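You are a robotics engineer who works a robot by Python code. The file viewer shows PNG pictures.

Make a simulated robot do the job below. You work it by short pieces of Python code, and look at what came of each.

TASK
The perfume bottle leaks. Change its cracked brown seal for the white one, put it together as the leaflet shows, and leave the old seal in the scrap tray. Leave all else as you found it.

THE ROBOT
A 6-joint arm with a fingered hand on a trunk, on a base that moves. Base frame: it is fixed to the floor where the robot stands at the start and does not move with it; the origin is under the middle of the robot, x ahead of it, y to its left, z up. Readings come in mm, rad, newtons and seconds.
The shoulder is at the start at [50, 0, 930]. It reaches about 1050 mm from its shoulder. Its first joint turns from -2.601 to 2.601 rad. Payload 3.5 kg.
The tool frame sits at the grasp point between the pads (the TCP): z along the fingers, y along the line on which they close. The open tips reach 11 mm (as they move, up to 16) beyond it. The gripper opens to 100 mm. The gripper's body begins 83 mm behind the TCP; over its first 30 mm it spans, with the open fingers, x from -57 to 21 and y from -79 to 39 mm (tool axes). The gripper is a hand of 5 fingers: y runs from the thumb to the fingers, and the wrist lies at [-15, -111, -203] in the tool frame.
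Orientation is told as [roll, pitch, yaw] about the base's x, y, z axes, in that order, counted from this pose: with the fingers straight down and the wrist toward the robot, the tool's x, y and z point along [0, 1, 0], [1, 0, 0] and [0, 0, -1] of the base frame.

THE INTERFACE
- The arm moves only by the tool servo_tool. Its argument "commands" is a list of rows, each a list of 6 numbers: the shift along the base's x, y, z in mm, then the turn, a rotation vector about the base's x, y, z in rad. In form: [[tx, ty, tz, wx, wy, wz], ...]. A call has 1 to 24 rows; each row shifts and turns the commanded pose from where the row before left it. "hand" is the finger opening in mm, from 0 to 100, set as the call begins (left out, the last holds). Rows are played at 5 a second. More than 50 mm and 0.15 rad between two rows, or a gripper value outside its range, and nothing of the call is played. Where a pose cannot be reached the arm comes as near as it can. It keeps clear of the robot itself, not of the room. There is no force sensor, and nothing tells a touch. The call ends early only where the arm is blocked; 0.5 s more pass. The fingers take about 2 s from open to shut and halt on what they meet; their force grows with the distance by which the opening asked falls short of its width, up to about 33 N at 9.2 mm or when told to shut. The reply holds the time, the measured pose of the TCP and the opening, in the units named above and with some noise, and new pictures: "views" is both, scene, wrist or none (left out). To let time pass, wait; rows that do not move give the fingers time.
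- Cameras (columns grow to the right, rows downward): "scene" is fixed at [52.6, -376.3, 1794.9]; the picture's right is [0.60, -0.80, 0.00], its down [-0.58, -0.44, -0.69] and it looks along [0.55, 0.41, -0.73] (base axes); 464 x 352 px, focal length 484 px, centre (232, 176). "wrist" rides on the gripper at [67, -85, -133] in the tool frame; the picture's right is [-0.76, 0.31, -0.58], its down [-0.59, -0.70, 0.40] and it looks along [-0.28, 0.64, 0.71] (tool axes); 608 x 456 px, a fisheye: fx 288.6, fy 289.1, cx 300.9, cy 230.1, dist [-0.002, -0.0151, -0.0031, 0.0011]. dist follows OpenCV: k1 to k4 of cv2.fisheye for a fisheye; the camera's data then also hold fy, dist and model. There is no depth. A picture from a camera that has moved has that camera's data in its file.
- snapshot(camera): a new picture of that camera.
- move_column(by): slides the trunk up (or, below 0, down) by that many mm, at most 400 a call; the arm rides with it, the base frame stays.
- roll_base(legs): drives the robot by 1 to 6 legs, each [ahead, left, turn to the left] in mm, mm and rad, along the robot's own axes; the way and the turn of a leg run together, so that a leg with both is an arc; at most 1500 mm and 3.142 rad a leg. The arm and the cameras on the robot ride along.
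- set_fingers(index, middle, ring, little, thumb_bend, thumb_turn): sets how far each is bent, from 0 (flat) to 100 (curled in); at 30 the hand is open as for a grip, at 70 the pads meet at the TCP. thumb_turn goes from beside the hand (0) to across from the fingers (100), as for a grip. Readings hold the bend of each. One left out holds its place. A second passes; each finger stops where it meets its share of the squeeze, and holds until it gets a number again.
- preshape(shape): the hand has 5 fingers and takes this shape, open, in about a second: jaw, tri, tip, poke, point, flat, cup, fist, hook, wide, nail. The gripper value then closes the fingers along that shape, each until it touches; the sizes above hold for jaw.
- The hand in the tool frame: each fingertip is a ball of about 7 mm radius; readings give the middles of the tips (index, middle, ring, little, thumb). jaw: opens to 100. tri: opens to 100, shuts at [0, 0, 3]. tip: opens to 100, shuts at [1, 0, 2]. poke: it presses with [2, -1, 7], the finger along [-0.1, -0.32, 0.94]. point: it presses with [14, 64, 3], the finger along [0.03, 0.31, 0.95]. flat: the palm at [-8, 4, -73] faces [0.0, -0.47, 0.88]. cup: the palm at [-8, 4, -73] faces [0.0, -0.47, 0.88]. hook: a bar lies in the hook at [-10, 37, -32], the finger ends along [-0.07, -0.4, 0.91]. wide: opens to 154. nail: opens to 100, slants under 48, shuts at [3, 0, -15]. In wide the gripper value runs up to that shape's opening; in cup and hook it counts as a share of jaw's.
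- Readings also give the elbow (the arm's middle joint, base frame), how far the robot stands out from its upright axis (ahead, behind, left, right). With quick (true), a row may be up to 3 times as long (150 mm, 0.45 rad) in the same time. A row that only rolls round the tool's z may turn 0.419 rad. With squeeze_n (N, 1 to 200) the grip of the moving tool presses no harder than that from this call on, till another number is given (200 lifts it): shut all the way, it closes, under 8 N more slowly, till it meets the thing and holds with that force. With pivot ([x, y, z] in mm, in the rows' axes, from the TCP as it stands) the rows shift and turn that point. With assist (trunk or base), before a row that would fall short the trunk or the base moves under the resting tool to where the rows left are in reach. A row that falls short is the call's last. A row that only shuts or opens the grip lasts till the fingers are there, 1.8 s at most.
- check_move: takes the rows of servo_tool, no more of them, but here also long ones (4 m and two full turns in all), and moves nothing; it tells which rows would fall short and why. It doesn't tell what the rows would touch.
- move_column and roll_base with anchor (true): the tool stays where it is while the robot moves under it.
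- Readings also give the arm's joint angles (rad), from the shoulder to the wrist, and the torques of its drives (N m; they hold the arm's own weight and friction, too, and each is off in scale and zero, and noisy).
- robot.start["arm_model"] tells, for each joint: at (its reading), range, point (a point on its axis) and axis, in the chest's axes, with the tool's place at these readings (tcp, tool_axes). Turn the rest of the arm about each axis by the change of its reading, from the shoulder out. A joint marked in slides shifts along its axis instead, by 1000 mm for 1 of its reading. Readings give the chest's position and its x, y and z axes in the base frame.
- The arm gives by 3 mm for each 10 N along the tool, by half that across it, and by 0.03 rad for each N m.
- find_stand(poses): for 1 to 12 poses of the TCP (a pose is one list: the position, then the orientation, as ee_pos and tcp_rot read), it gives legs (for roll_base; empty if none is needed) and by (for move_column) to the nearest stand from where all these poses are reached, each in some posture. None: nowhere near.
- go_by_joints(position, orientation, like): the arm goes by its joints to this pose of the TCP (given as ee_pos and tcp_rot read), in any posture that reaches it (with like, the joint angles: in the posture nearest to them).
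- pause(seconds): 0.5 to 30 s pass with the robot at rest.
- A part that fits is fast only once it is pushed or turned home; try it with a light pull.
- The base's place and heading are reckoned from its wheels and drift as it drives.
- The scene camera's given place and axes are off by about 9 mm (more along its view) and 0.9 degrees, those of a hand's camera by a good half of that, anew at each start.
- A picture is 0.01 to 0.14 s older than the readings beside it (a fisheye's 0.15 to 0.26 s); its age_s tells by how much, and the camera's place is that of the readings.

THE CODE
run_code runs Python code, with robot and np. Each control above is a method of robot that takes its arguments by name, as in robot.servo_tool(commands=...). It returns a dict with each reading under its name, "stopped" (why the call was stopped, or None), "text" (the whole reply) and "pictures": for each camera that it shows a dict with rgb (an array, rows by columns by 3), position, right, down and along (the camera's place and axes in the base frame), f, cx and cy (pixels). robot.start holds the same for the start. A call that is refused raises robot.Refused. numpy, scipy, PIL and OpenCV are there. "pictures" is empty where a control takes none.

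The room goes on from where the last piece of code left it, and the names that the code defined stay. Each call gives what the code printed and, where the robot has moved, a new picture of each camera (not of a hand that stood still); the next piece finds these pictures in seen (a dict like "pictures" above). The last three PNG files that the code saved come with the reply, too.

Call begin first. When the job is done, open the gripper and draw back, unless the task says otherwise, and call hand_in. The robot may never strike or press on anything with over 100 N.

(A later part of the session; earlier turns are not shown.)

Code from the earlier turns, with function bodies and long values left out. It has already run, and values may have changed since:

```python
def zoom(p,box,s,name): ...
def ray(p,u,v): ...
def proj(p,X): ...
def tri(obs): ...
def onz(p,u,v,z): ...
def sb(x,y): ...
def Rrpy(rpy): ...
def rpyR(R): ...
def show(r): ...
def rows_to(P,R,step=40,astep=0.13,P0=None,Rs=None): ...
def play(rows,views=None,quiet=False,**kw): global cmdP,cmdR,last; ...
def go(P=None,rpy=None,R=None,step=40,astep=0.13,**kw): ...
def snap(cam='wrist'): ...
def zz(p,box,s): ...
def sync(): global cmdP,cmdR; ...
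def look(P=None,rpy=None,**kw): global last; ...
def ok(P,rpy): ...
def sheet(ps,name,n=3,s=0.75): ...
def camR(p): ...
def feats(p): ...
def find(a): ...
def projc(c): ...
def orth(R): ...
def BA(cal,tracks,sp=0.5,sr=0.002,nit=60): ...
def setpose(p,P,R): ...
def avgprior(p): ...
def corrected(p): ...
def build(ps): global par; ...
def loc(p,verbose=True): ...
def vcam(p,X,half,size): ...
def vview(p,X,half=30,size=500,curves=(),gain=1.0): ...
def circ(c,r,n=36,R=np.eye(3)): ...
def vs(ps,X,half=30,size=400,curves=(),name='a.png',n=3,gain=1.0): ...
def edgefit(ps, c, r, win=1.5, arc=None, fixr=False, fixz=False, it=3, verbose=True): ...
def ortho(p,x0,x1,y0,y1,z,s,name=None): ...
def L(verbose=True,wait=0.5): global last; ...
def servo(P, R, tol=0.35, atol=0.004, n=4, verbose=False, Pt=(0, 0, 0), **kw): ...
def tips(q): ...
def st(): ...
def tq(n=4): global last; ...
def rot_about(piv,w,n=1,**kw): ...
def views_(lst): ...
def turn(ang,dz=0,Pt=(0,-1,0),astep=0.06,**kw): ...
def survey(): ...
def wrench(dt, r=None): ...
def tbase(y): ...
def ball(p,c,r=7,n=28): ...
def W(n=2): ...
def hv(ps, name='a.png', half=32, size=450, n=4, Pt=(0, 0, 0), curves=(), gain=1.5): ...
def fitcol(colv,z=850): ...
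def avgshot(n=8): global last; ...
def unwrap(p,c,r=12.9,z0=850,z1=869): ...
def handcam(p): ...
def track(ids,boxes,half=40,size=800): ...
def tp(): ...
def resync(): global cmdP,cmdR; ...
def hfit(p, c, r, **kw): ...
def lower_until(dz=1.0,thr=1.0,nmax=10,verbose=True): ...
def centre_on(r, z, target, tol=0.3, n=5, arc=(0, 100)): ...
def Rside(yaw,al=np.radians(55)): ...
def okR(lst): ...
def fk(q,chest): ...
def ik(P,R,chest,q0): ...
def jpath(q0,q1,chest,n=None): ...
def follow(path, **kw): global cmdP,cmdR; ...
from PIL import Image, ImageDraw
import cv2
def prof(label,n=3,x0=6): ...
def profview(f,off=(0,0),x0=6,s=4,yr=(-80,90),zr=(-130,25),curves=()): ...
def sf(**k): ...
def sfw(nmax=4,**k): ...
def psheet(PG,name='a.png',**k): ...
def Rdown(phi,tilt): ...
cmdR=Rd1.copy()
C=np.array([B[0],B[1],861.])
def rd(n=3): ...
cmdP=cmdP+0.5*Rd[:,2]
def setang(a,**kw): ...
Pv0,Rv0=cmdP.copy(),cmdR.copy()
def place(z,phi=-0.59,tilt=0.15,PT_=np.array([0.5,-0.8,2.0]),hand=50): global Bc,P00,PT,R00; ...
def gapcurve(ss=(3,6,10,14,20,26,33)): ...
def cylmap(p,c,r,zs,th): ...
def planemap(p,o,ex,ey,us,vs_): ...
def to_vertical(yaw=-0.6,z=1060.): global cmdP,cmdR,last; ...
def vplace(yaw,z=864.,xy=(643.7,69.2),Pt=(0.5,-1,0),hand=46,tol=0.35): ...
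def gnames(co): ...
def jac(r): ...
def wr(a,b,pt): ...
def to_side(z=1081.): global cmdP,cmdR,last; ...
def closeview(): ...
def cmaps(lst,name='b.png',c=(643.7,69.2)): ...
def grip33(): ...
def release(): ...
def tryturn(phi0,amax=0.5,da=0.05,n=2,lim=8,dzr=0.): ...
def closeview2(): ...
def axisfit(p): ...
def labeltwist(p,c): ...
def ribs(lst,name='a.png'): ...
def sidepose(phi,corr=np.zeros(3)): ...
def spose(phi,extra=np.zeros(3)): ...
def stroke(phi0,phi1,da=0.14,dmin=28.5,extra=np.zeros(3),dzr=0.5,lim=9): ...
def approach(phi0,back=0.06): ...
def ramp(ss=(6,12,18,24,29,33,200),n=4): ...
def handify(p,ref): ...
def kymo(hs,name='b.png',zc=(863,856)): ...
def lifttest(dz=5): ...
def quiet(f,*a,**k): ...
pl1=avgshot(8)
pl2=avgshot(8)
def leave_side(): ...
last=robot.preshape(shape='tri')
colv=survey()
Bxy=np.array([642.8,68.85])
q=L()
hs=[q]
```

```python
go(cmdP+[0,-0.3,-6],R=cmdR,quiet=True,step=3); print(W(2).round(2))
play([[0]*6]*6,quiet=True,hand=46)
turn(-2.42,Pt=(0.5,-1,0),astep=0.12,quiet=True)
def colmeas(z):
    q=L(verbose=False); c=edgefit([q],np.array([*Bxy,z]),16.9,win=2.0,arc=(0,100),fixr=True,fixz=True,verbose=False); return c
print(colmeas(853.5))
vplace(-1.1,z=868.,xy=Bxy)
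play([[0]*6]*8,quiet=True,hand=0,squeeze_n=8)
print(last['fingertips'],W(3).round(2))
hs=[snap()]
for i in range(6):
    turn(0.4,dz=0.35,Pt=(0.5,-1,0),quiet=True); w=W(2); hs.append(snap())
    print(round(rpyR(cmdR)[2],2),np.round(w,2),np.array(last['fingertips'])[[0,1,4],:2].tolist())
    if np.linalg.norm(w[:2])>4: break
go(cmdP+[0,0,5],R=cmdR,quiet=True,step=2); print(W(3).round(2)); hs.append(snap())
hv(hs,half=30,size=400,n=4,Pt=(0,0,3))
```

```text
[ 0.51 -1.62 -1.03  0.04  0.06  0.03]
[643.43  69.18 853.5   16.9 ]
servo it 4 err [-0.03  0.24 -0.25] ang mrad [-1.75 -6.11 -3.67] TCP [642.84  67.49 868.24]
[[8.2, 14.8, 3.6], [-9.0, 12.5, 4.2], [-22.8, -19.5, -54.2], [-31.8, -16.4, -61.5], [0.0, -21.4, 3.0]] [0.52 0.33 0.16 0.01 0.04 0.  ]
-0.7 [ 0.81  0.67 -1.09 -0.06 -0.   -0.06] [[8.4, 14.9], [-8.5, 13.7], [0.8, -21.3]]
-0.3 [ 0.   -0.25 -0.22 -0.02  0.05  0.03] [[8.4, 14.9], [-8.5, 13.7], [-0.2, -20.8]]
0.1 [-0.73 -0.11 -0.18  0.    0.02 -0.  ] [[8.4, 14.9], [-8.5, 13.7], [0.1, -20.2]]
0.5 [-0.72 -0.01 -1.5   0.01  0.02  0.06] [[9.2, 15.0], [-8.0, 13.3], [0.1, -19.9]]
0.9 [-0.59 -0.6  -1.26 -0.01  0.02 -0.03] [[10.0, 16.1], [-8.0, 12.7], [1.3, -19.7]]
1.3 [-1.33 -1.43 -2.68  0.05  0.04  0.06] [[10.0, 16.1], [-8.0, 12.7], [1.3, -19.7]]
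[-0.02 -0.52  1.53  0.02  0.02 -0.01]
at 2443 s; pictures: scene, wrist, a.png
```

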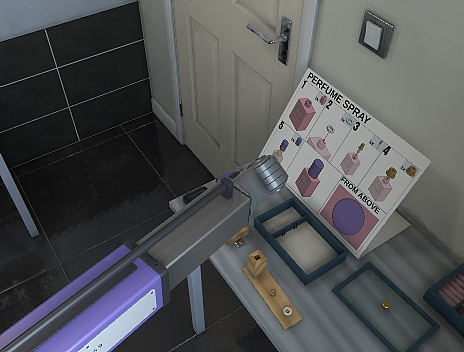

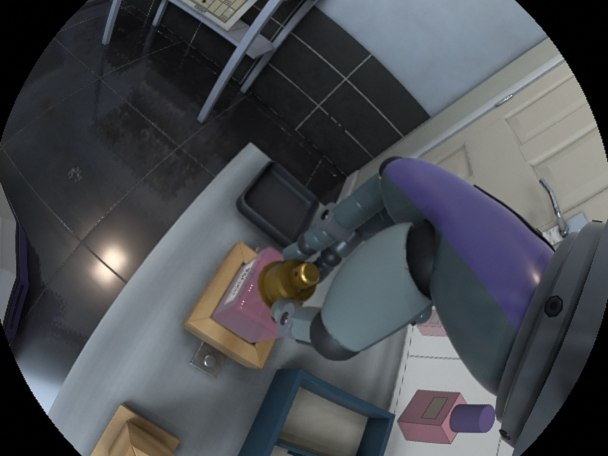

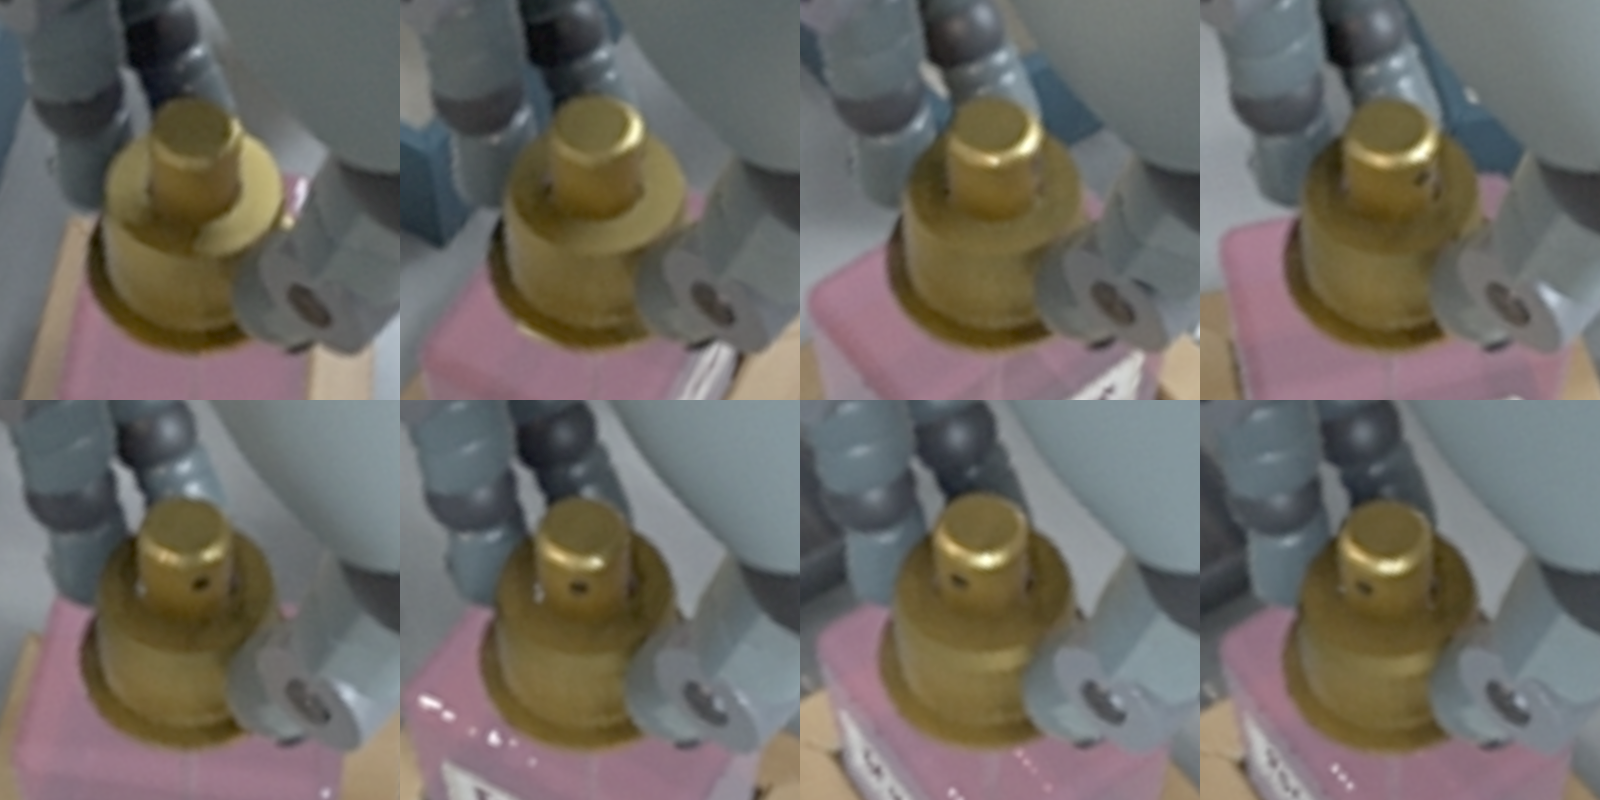

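```python
go(cmdP+[0,0,-5],R=cmdR,quiet=True,step=2.5); print(W(2).round(2))
play([[0]*6]*6,quiet=True,hand=46)
go(cmdP+[0,0,50],R=cmdR,quiet=True,step=15)
go(cmdP,rpy=[0,0,0.3],quiet=True); resync()
colv=quiet(survey)
print(fitcol(colv,853.5))
```

```text
[-0.79 -1.36 -0.86  0.02  0.01  0.02]
4 steps; last: loc n 299 d [ 0.09 -0.43 -0.57] TCP [680.85  18.89 910.25] rpy(mrad) [ -4.    3.8 602.6] sd [0.1  0.13 0.19]
circle [643.8   68.56 853.61  16.9 ] n 132 mad 0.164
circle [644.09  68.45 882.99   6.3 ] n 132 mad 0.325
(array([643.8 ,  68.56, 853.61,  16.9 ]), array([644.09,  68.45, 882.99,   6.3 ]))
at 2458 s; pictures: scene, wrist
```

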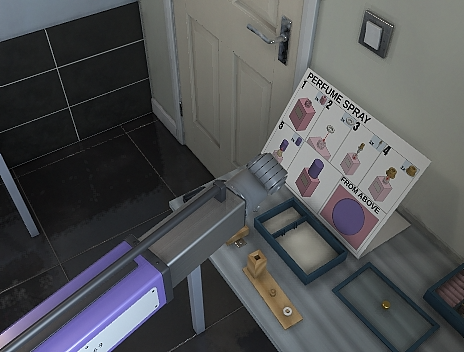

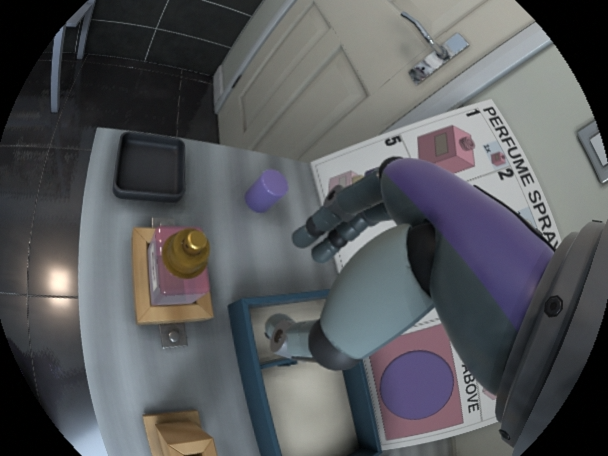

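```python
Bxy=np.array([643.7,68.6])
go(np.array([*Bxy,925.]),rpy=[0,0,-1.1],quiet=True,hand=46)
vplace(-1.1,z=868.,xy=Bxy)
play([[0]*6]*8,quiet=True,hand=0,squeeze_n=8)
print(last['fingertips'],W(3).round(2))
hs=[snap()]; dz=1.0; zt=0
for i in range(7):
    turn(0.35,dz=dz,Pt=(0.5,-1,0),quiet=True); zt+=dz; w=W(3); hs.append(snap())
    print(round(rpyR(cmdR)[2],2),round(zt,1),np.round(w,2),np.array(last['fingertips'])[[0,1,4],:2].tolist())
    dz=0.3 if w[2]>0.9 else 1.0
    if np.linalg.norm(w[:2])>4: break
hv(hs,half=30,size=400,n=4,Pt=(0,0,3))
```

```text
servo it 4 err [0.3  0.23 0.72] ang mrad [0.91 0.9  6.55] TCP [643.4   67.25 867.28]
[[8.6, 15.0, 4.4], [-9.4, 14.4, 4.0], [-23.3, -19.8, -53.9], [-32.4, -17.7, -62.3], [1.5, -21.0, 2.9]] [-0.32  0.02  0.07  0.02  0.07 -0.01]
-0.76 1.0 [ 0.36 -0.08  1.74 -0.02  0.01  0.01] [[9.0, 13.9], [-9.6, 13.0], [-0.4, -20.0]]
-0.41 1.3 [ 0.23  0.04  1.8  -0.03  0.03 -0.02] [[7.3, 14.6], [-8.4, 14.1], [0.0, -19.9]]
-0.06 1.6 [ 0.35 -0.05  1.39 -0.02  0.01  0.03] [[7.3, 14.6], [-8.4, 14.1], [0.7, -20.3]]
0.29 1.9 [-0.62 -0.42  0.26 -0.02  0.    0.04] [[7.3, 14.6], [-8.4, 14.1], [0.7, -20.3]]
0.64 2.9 [ 0.03 -0.47  1.86 -0.04  0.03  0.03] [[9.4, 15.3], [-9.2, 13.8], [0.7, -20.3]]
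0.99 3.2 [-0.02 -0.68  1.28 -0.03  0.02  0.03] [[9.0, 14.2], [-9.8, 14.2], [-0.3, -19.9]]
1.34 3.5 [ 0.1  -1.06  1.21  0.02  0.03  0.06] [[9.0, 14.2], [-9.8, 14.2], [1.2, -19.6]]
at 2494 s; pictures: scene, wrist, a.png
```

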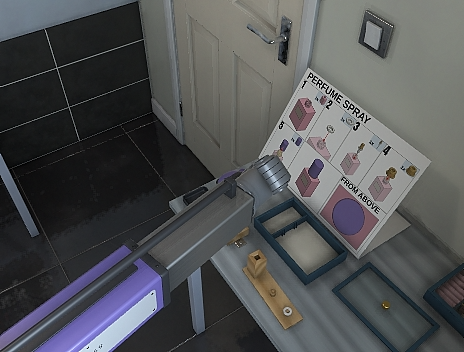

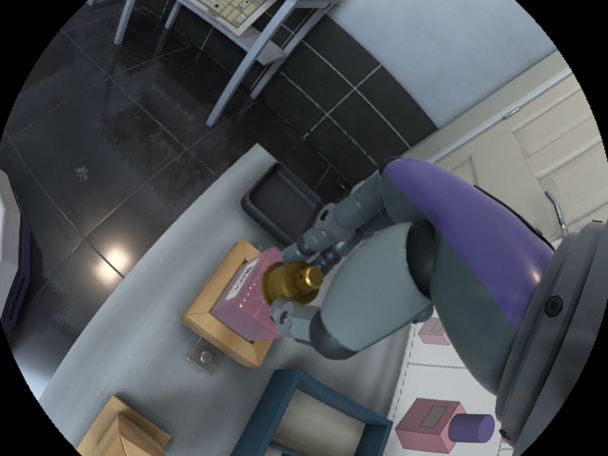

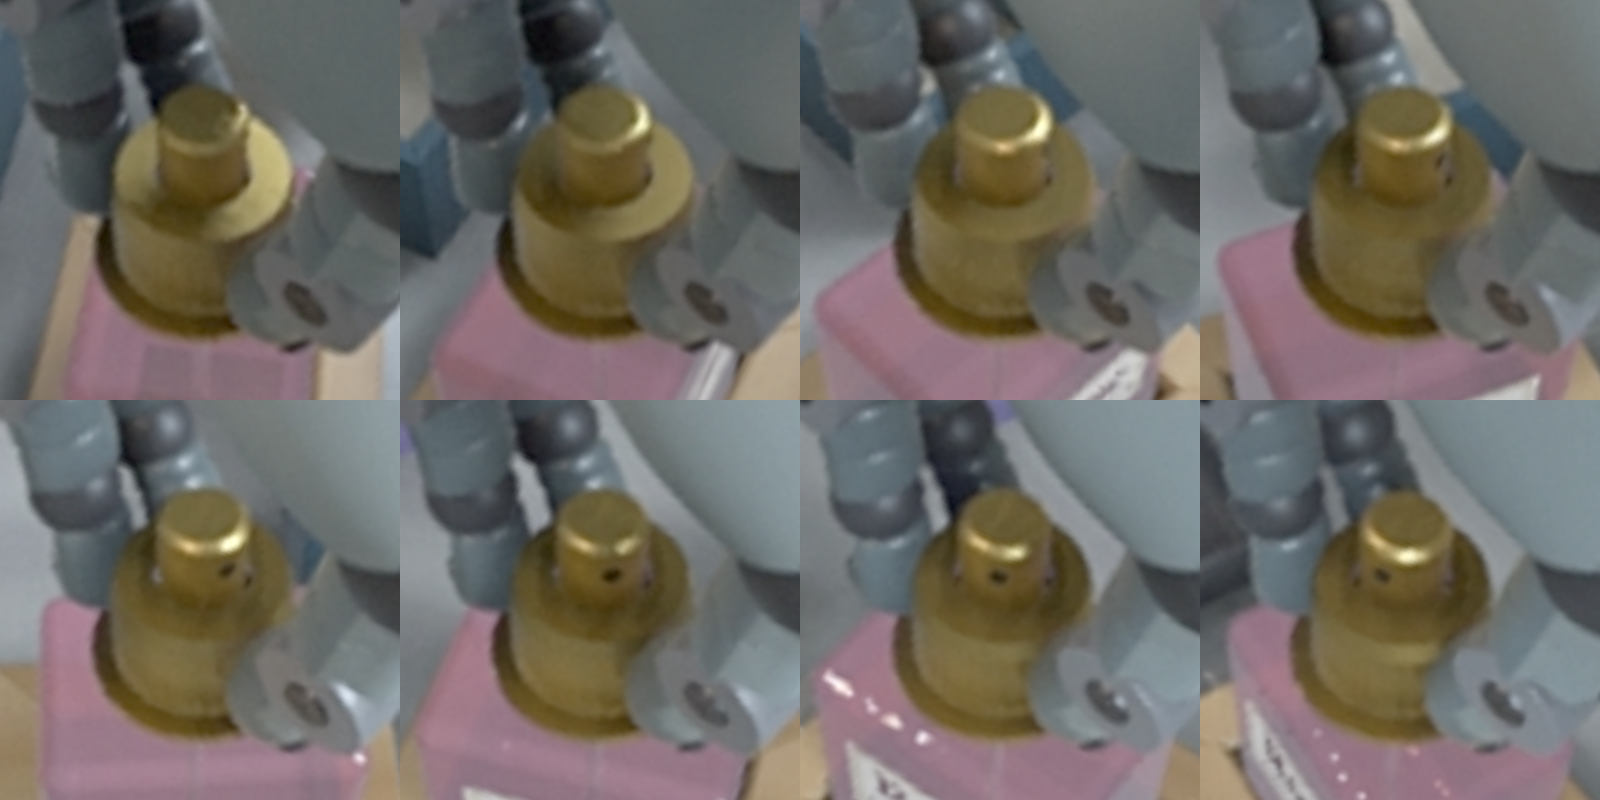

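```python
def regrip(z,yaw=-1.1,sq=8):
    play([[0]*6]*6,quiet=True,hand=46)
    turn(yaw-rpyR(cmdR)[2],Pt=(0.5,-1,0),astep=0.12,quiet=True)
    quiet(vplace,yaw,z=z,xy=Bxy) if False else vplace(yaw,z=z,xy=Bxy,tol=0.6)
    play([[0]*6]*8,quiet=True,hand=0,squeeze_n=sq)
    print('grip',np.array(last['fingertips'])[[0,1,4],:2].tolist(),W(2).round(2))
def unscrew():
    hs=[snap()]; dz=1.0; zt=0
    for i in range(7):
        turn(0.35,dz=dz,Pt=(0.5,-1,0),quiet=True); zt+=dz; w=W(3); hs.append(snap())
        print(round(rpyR(cmdR)[2],2),round(zt,1),np.round(w,2))
        dz=0.3 if w[2]>0.9 else 1.0
        if np.linalg.norm(w[:2])>4: break
    hv(hs,half=30,size=400,n=4,Pt=(0,0,3)); return zt
go(cmdP+[0,0,-2.2],R=cmdR,quiet=True); print(W(2).round(2))
regrip(868.5); zt=unscrew()
```

```text
[ 0.56 -2.13 -2.52  0.03  0.04  0.01]
servo it 2 err [-0.4   0.12  0.92] ang mrad [-1.02 -0.59 -2.9 ] TCP [644.11  67.36 867.58]
grip [[9.0, 14.3], [-7.7, 14.6], [-0.1, -21.9]] [ 0.3  -0.64  0.26 -0.    0.03 -0.03]
-0.75 1.0 [ 0.03 -0.24  1.7  -0.02  0.01  0.01]
-0.4 1.3 [ 0.56 -0.6   0.06 -0.01  0.02  0.03]
-0.05 2.3 [ 0.06  0.    1.64 -0.01  0.03 -0.01]
0.3 2.6 [-1.09 -0.79  0.62  0.    0.02  0.02]
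0.65 3.6 [-0.    0.04  0.64 -0.02  0.    0.01]
1.0 4.6 [ 0.08 -0.41  1.29 -0.04  0.03  0.04]
1.35 4.9 [ 0.15 -0.66  1.26  0.01  0.02  0.02]
at 2532 s; pictures: scene, wrist, a.png
```

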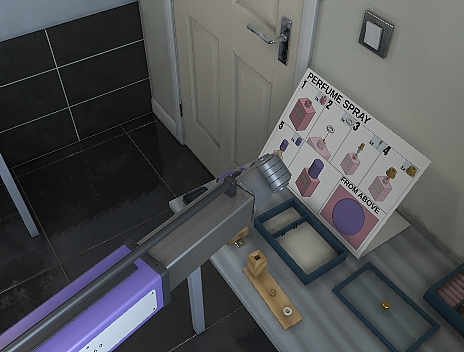

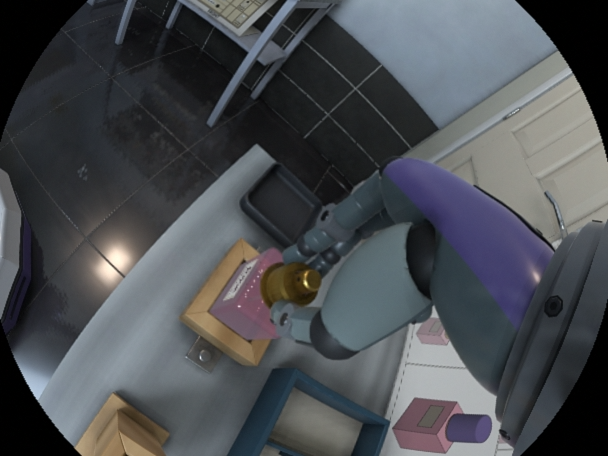

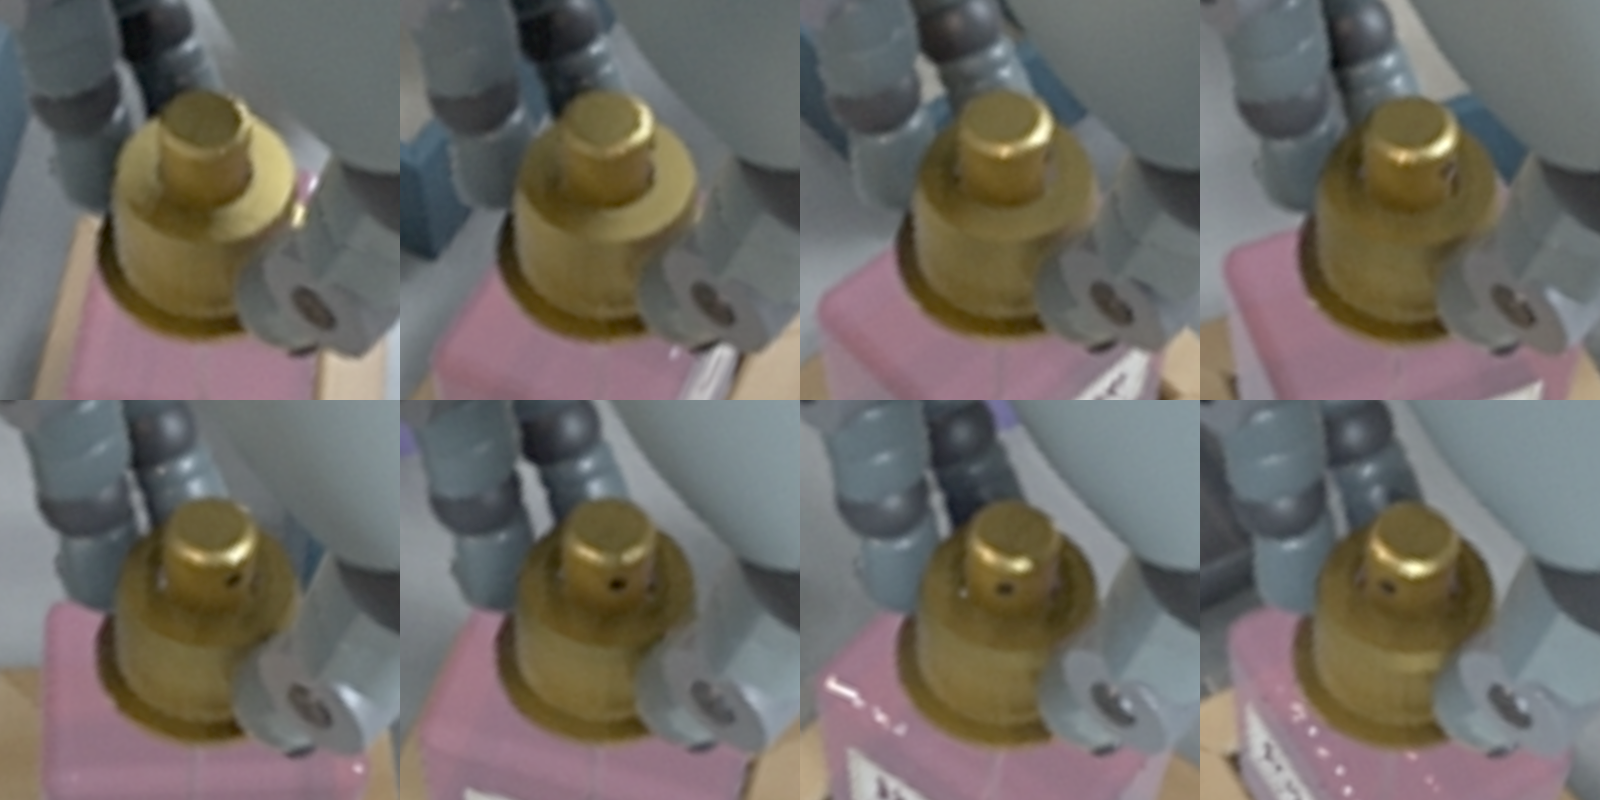

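```python
go(cmdP+[0,0,-2.5],R=cmdR,quiet=True); print(W(2).round(2))
regrip(869.3); zt=unscrew()
```

```text
[ 0.85 -1.65 -1.29  0.08  0.03 -0.  ]
servo it 1 err [-0.12  0.5  -0.21] ang mrad [ 0.52  0.21 -3.42] TCP [643.83  66.98 869.51]
grip [[7.7, 15.0], [-8.7, 13.4], [0.5, -21.9]] [ 0.57 -1.11 -0.17  0.05  0.08 -0.03]
-0.75 1.0 [ 0.26 -0.08  1.45 -0.01  0.02 -0.01]
-0.4 1.3 [ 0.54  1.07  0.06 -0.05  0.01 -0.04]
-0.05 2.3 [ 0.49  0.28 -0.22 -0.    0.04  0.04]
0.3 3.3 [ 0.2   0.01 -0.13 -0.01  0.   -0.02]
0.65 4.3 [ 0.39  0.04 -0.51 -0.01  0.02 -0.  ]
1.0 5.3 [ 0.25 -0.2  -0.39  0.01  0.02 -0.01]
1.35 6.3 [-0.09 -0.54 -0.02  0.01  0.02 -0.02]
at 2569 s; pictures: scene, wrist, a.png
```

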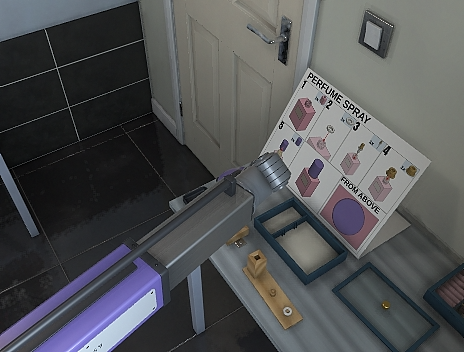

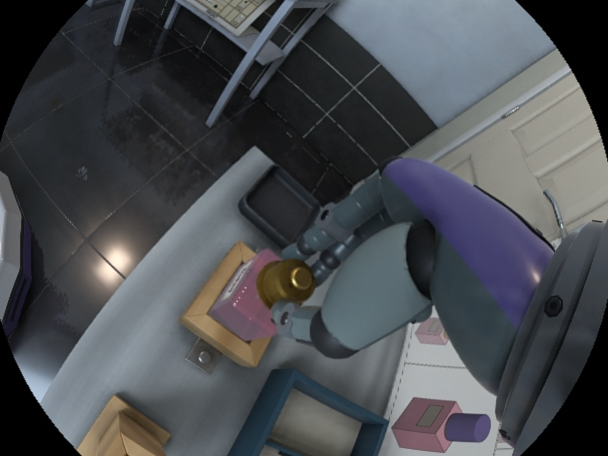

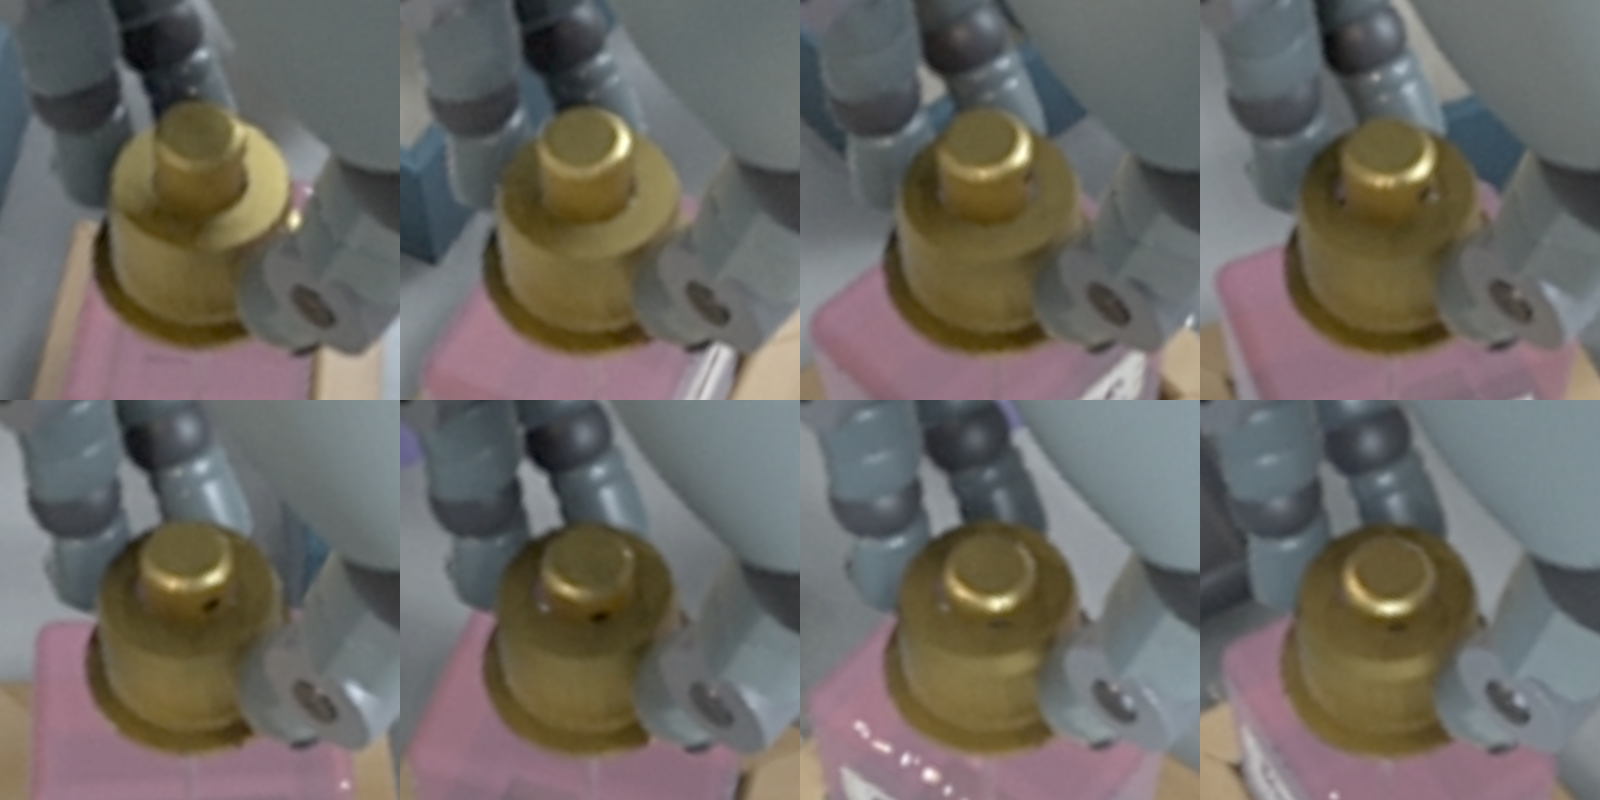

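```python
hs=[]
for dz in [3,3,3,4,6,10]:
    go(cmdP+[0,0,dz],R=cmdR,quiet=True,step=2); w=W(1); hs.append(snap()); print(round(cmdP[2],1),w.round(2))
hv(hs,half=42,size=520,n=3,Pt=(0,0,14))
```

```text
880.5 [ 0.1  -0.86  0.2   0.05  0.04  0.04]
883.5 [ 0.13 -0.09 -0.09  0.02  0.04 -0.01]
886.5 [ 0.19 -0.8   0.7   0.    0.05 -0.03]
890.5 [ 0.52 -0.17  0.01  0.04  0.07 -0.04]
896.5 [ 0.76 -0.16 -0.86  0.05  0.05  0.03]
906.5 [ 0.88 -0.27  0.23  0.04  0.14  0.01]
at 2577 s; pictures: scene, wrist, a.png
```

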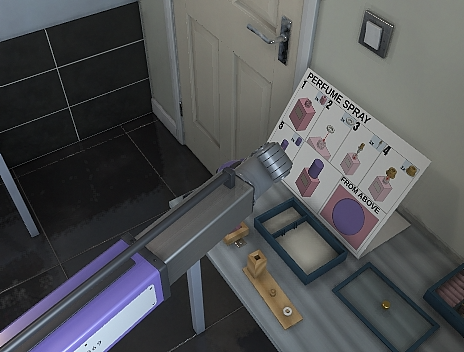

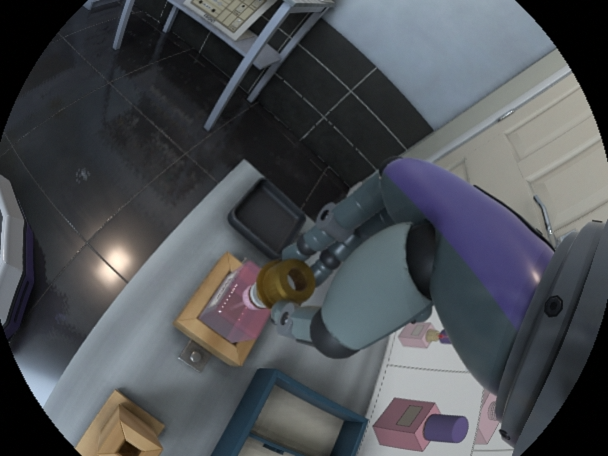

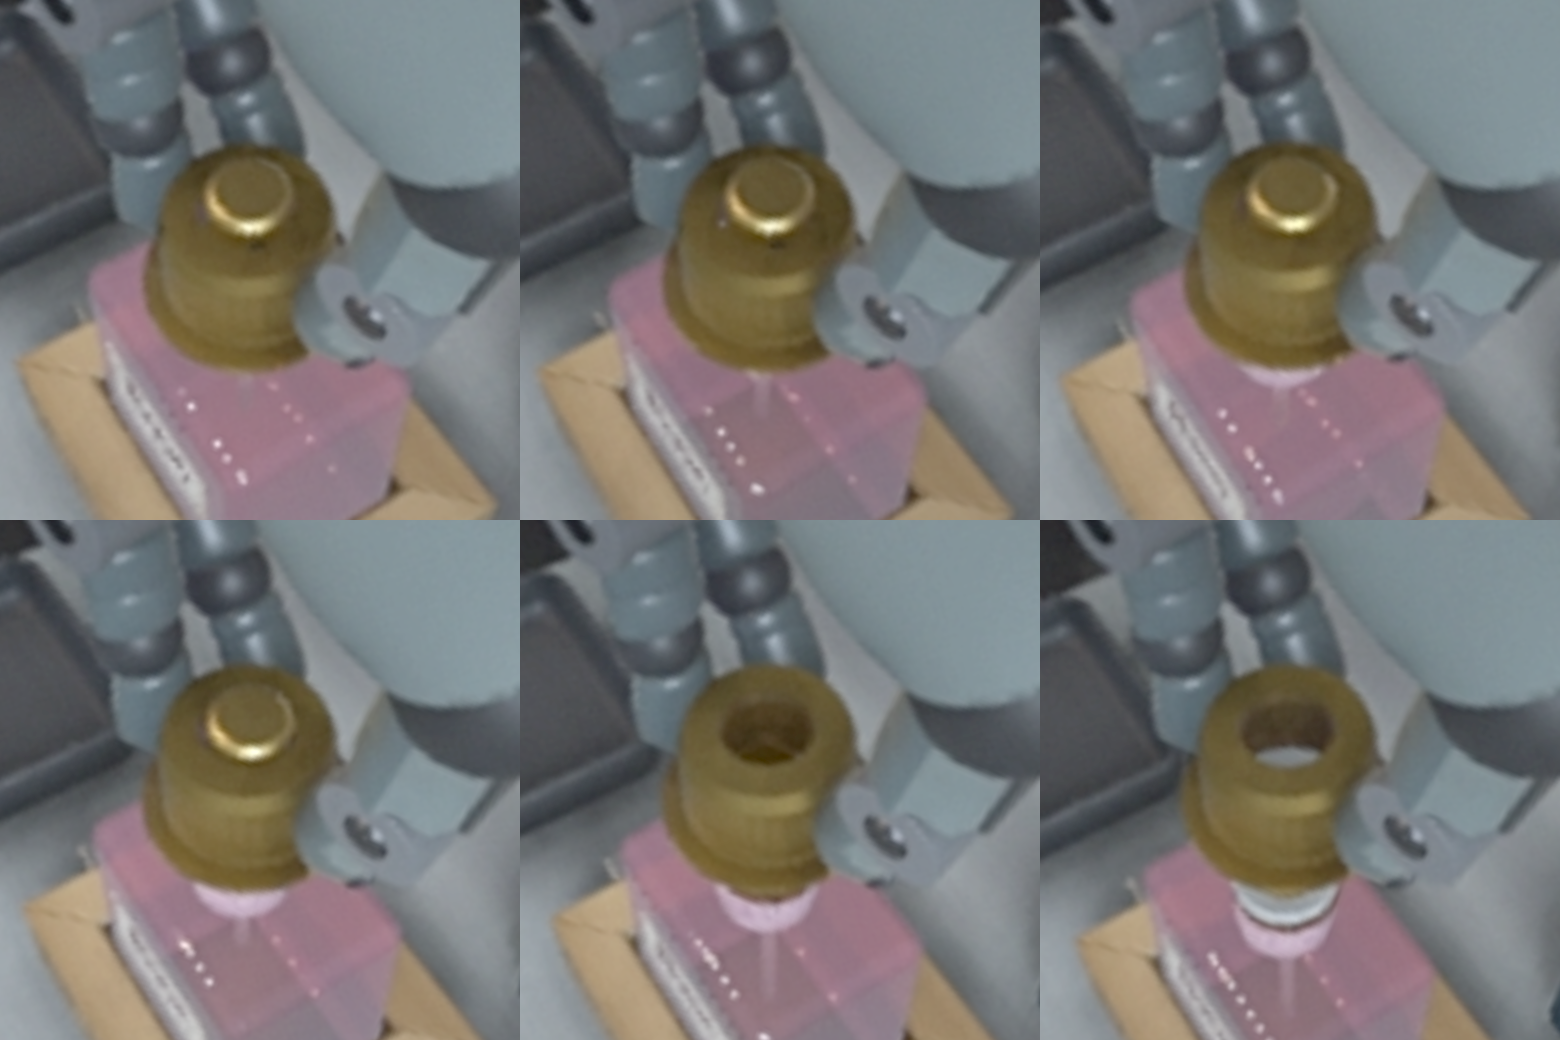

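```python
go(cmdP+[0,0,25],R=cmdR,quiet=True,step=12)
q=L()
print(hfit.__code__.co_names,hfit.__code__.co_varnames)
COL=np.array([738.,62.])
go(np.array([*COL,cmdP[2]]),rpy=[0,0,1.1],quiet=True,step=25)
go(np.array([*COL,830.]),R=cmdR,quiet=True,step=25)
q=L()
try: print(hfit(q,np.array([0.5,-1,14.]),16.9,arc=(0,80),fixr=True,win=2.5))
except Exception as ex: print(ex)
hv([q],half=40,size=700,n=1,Pt=(0,0,8),curves=[circ([0.5,-1,14.],16.9)])
```

```text
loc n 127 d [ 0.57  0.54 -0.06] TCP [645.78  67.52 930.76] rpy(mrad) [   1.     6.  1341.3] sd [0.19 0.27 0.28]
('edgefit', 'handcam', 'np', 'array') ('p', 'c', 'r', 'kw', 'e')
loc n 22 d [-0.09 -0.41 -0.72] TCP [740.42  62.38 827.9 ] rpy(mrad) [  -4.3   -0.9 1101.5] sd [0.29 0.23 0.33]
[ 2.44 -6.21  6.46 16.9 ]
at 2582 s; pictures: scene, wrist, a.png
```

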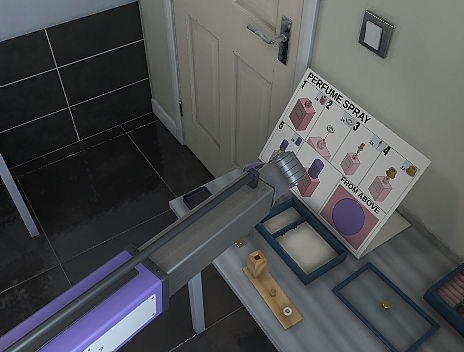

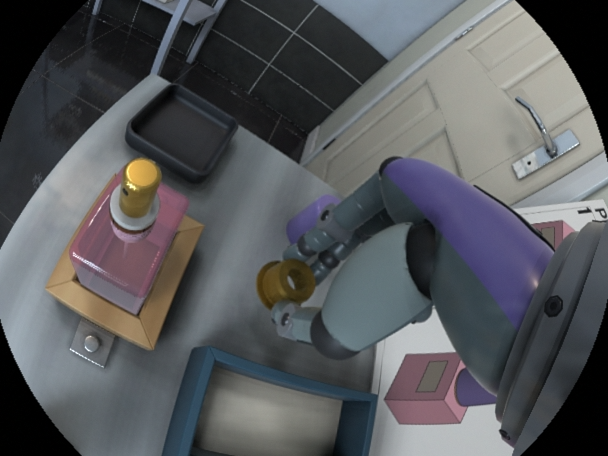

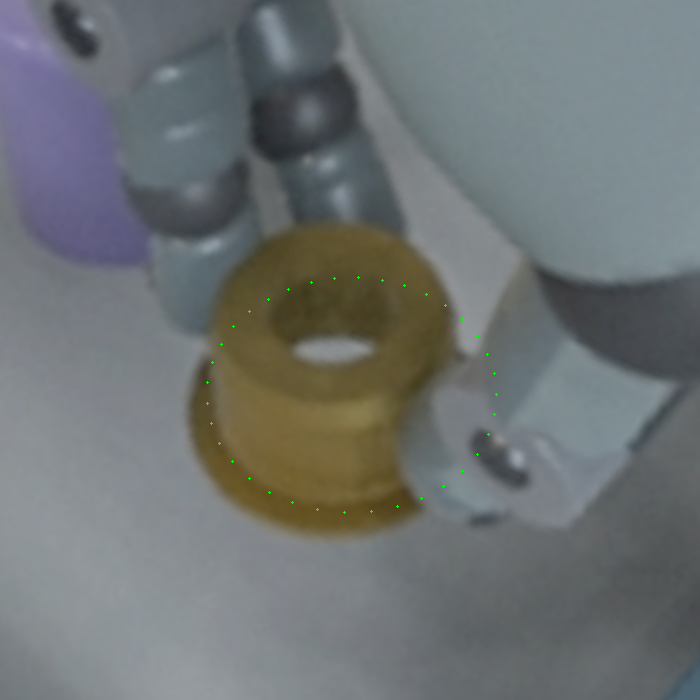

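```python
go(np.array([*COL,801.]),R=cmdR,quiet=True,step=12)
print(last['ee_pos'])
res=lower_until(dz=1.0,thr=1.2,nmax=9); print(res)
h0=snap()
hv([h0],half=40,size=700,n=1,Pt=(0,0,8))
```

```text
[738.6, 61.2, 799.6]
0 798.4 [-0.16 -0.09  0.08]
1 797.0 [ 0.01 -0.05  0.01]
2 796.3 [-0.24 -0.15  0.27]
3 795.6 [ 0.02 -0.05  0.08]
4 795.3 [-0.25 -0.37  0.2 ]
5 793.8 [-0.72 -0.15 -1.43]
True
at 2597 s; pictures: scene, wrist, a.png
```

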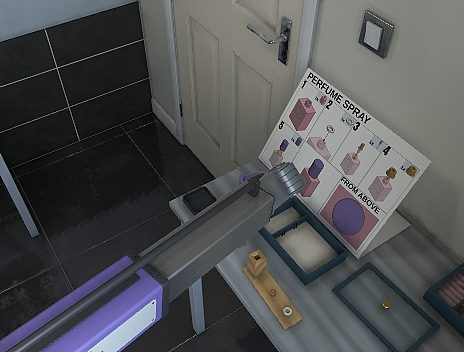

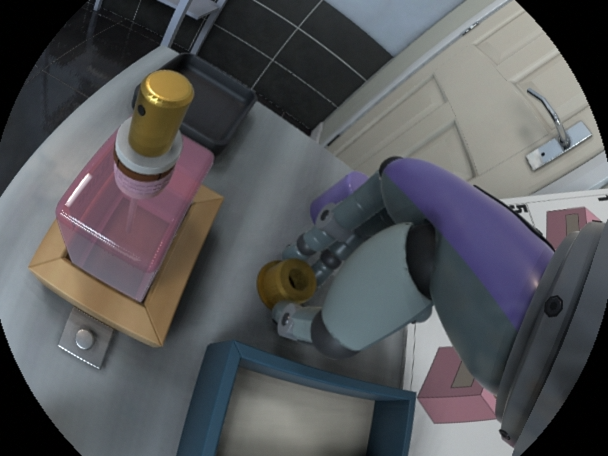

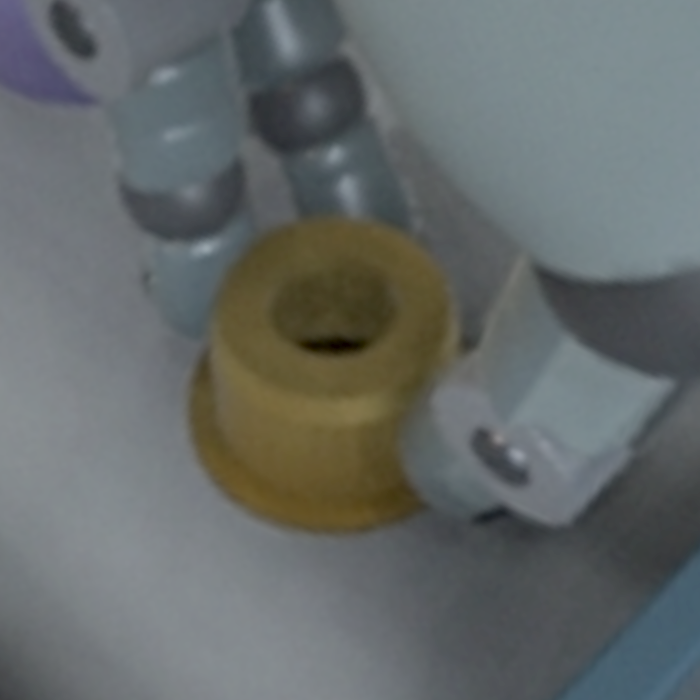

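```python
colP,colR=cmdP.copy(),cmdR.copy()
play([[0]*6]*3,quiet=True,hand=27,squeeze_n=4)
play([[0]*6]*5,quiet=True,hand=40)
go(cmdP+[0,0,30],R=cmdR,quiet=True,step=10); h1=snap()
go(cmdP+[0,0,105],R=cmdR,quiet=True,step=30)
go(np.array([680,30,930.]),rpy=[0,0,0.6],quiet=True); resync()
pv=views_([((720,40,905),(0,0,0.9)),((680,20,912),(0,0,0.6)),((630,10,908),(0,0,0.0)),((600,40,912),(0,0,-0.5)),((700,90,915),(0,0,-0.3))])
X=np.array([643.7,68.6,866])
vs(pv,X,half=24,size=520,name='a.png',n=3,gain=1.4)
hv([h1],half=60,size=500,n=1,Pt=(0,0,30),name='b.png')
```

```text
loc n 146 d [-0.16  0.06  0.34] TCP [719.71  40.45 904.28] rpy(mrad) [ -0.   -1.1 903.3] sd [0.12 0.19 0.19]
loc n 309 d [ 0.61 -0.39 -0.73] TCP [679.19  21.46 911.66] rpy(mrad) [  4.3   0.1 601.1] sd [0.1  0.13 0.21]
loc n 560 d [ 0.07 -0.33 -0.76] TCP [628.88  10.79 906.9 ] rpy(mrad) [ 5.7 -2.   1.2] sd [0.09 0.12 0.18]
loc n 559 d [-0.24  0.91 -0.24] TCP [599.4   41.02 912.45] rpy(mrad) [   0.5    0.1 -499.4] sd [0.13 0.13 0.22]
loc n 399 d [-0.5  -0.35 -0.19] TCP [696.84  90.07 914.84] rpy(mrad) [   4.    -1.4 -300.6] sd [0.16 0.15 0.23]
at 2617 s; pictures: scene, wrist, a.png, b.png
```

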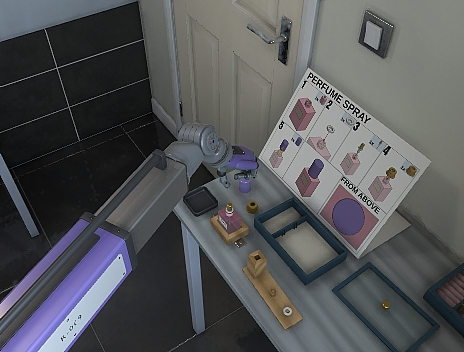

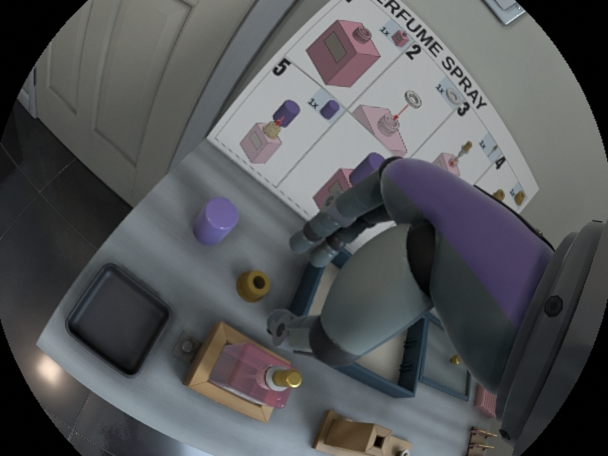

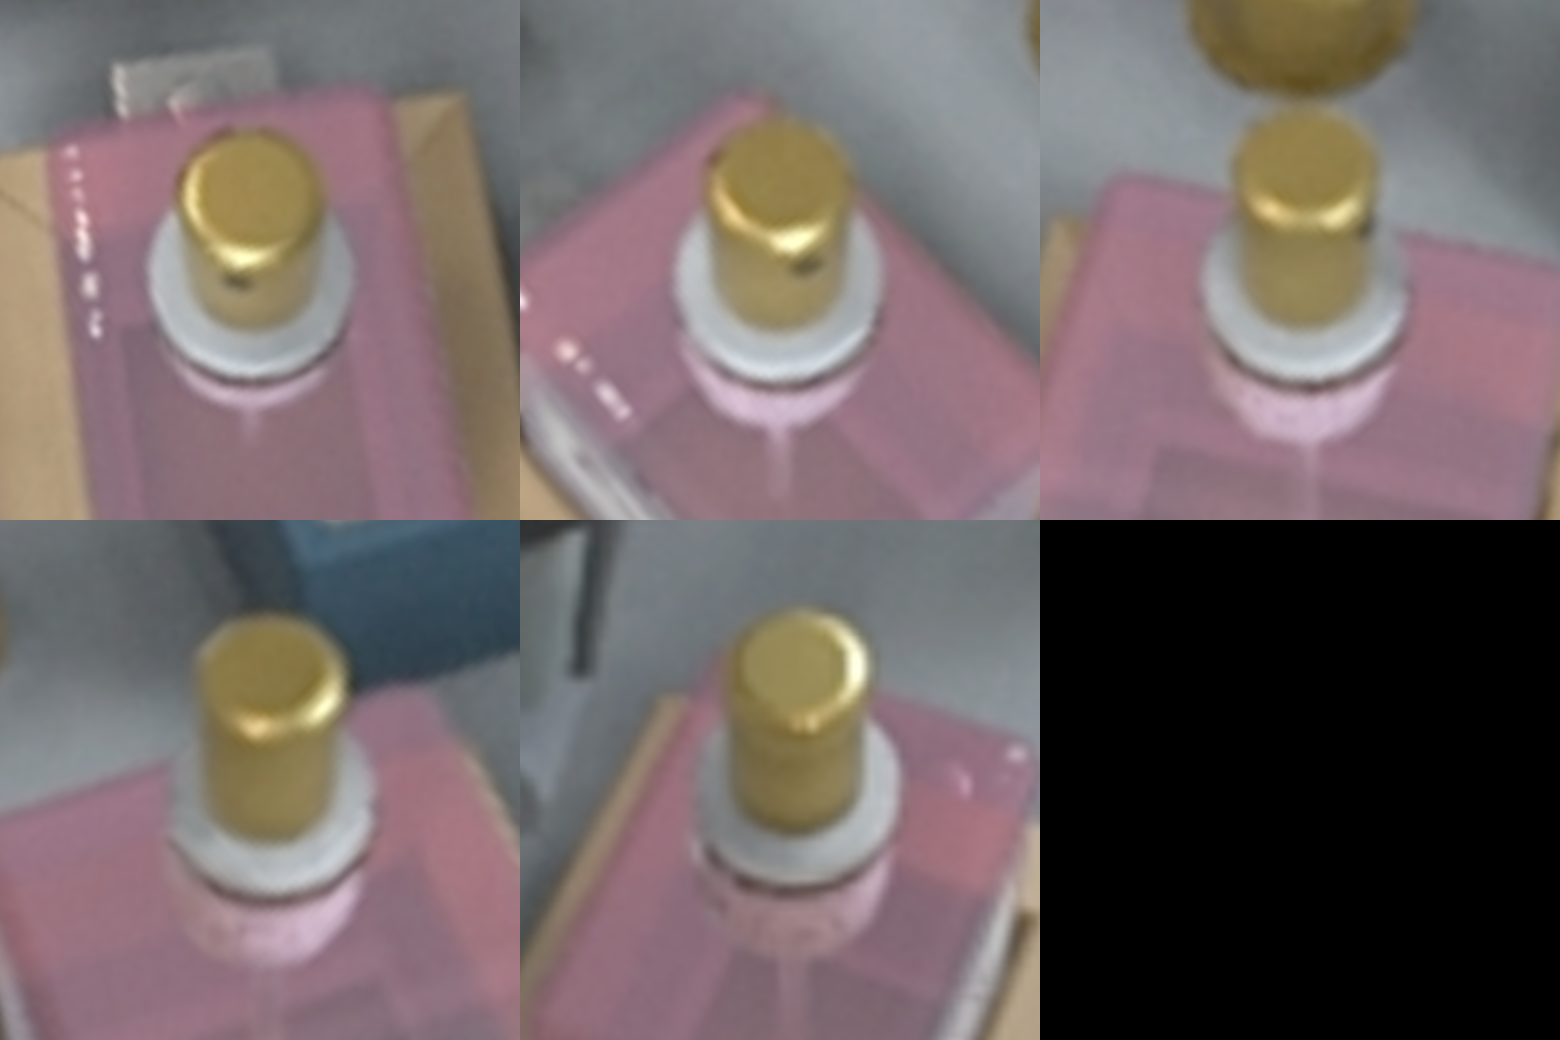

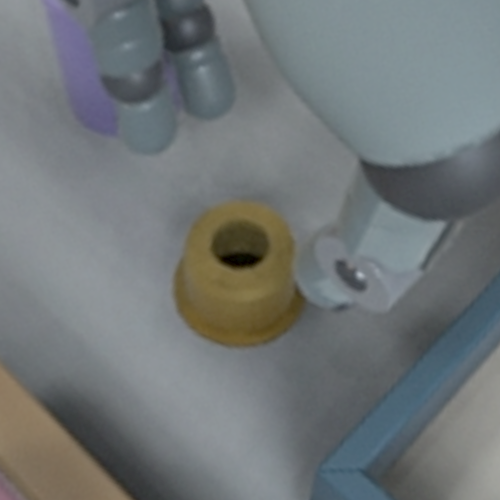

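```python
go(np.array([660,70,1060.]),rpy=[0,0,-0.3],quiet=True)
last=robot.preshape(shape='tip')
to_side()
def levelview(n=10,d=95):
    go(np.array([700,65,985.]),R=Rdown(-0.35,0.1),quiet=True,hand=60)
    R=Rdown(-0.59,0.0); cam=np.array([643.7-d,70,864.])
    P=cam-R@np.array([67,-85,-133.])
    go(P+[0,0,15],R=R,quiet=True,step=20); go(P,R=R,quiet=True,step=10)
    return avgshot(n)
ps1=levelview(); print(ps1['position'],ps1['P'])
def elev(p,c=(643.7,68.6),z0=890,z1=835,hw=22,s=0.05,name='a.png',gain=1.4,grid=True):
    cp=np.array(p['position']); dv=np.array([c[0]-cp[0],c[1]-cp[1],0]); dv/=np.linalg.norm(dv); ex=np.array([dv[1],-dv[0],0])
    m=planemap(p,np.array([c[0],c[1],0]),ex,np.array([0,0,1.]),np.arange(-hw,hw,0.2),np.arange(z0,z1,-0.2))
    k=0.2/s; im=Image.fromarray(np.clip(cv2.resize(m,None,fx=k,fy=k,interpolation=cv2.INTER_CUBIC)*gain,0,255).astype(np.uint8)); D=ImageDraw.Draw(im)
    if grid:
        for z in range(int(z1),int(z0)+1):
            y=(z0-z)/s; D.line([0,y,(30 if z%5==0 else 12),y],fill=(0,255,0))
            if z%5==0: D.text((33,y-5),str(z),fill=(0,255,0))
        for u in range(-int(hw),int(hw)+1):
            x=(u+hw)/s; D.line([x,0,x,(25 if u%5==0 else 10)],fill=(0,255,0))
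    if name: im.save(name)
    return im
elev(ps1);
```

```text
None [655.1, 70.0, 1082.0] [0.044, 1.573, 0.0, 0.014, -1.778, 0.6, 0.262]
noise 1.6050414822434411
loc n 423 d [ 0.45  0.05 -1.27] TCP [708.06  64.7  930.72] rpy(mrad) [-1566.2    -1.5   981.2] sd [0.17 0.13 0.16]
[550.45  67.98 866.68] [708.06  64.7  930.72]
at 2630 s; pictures: scene, wrist, a.png
```

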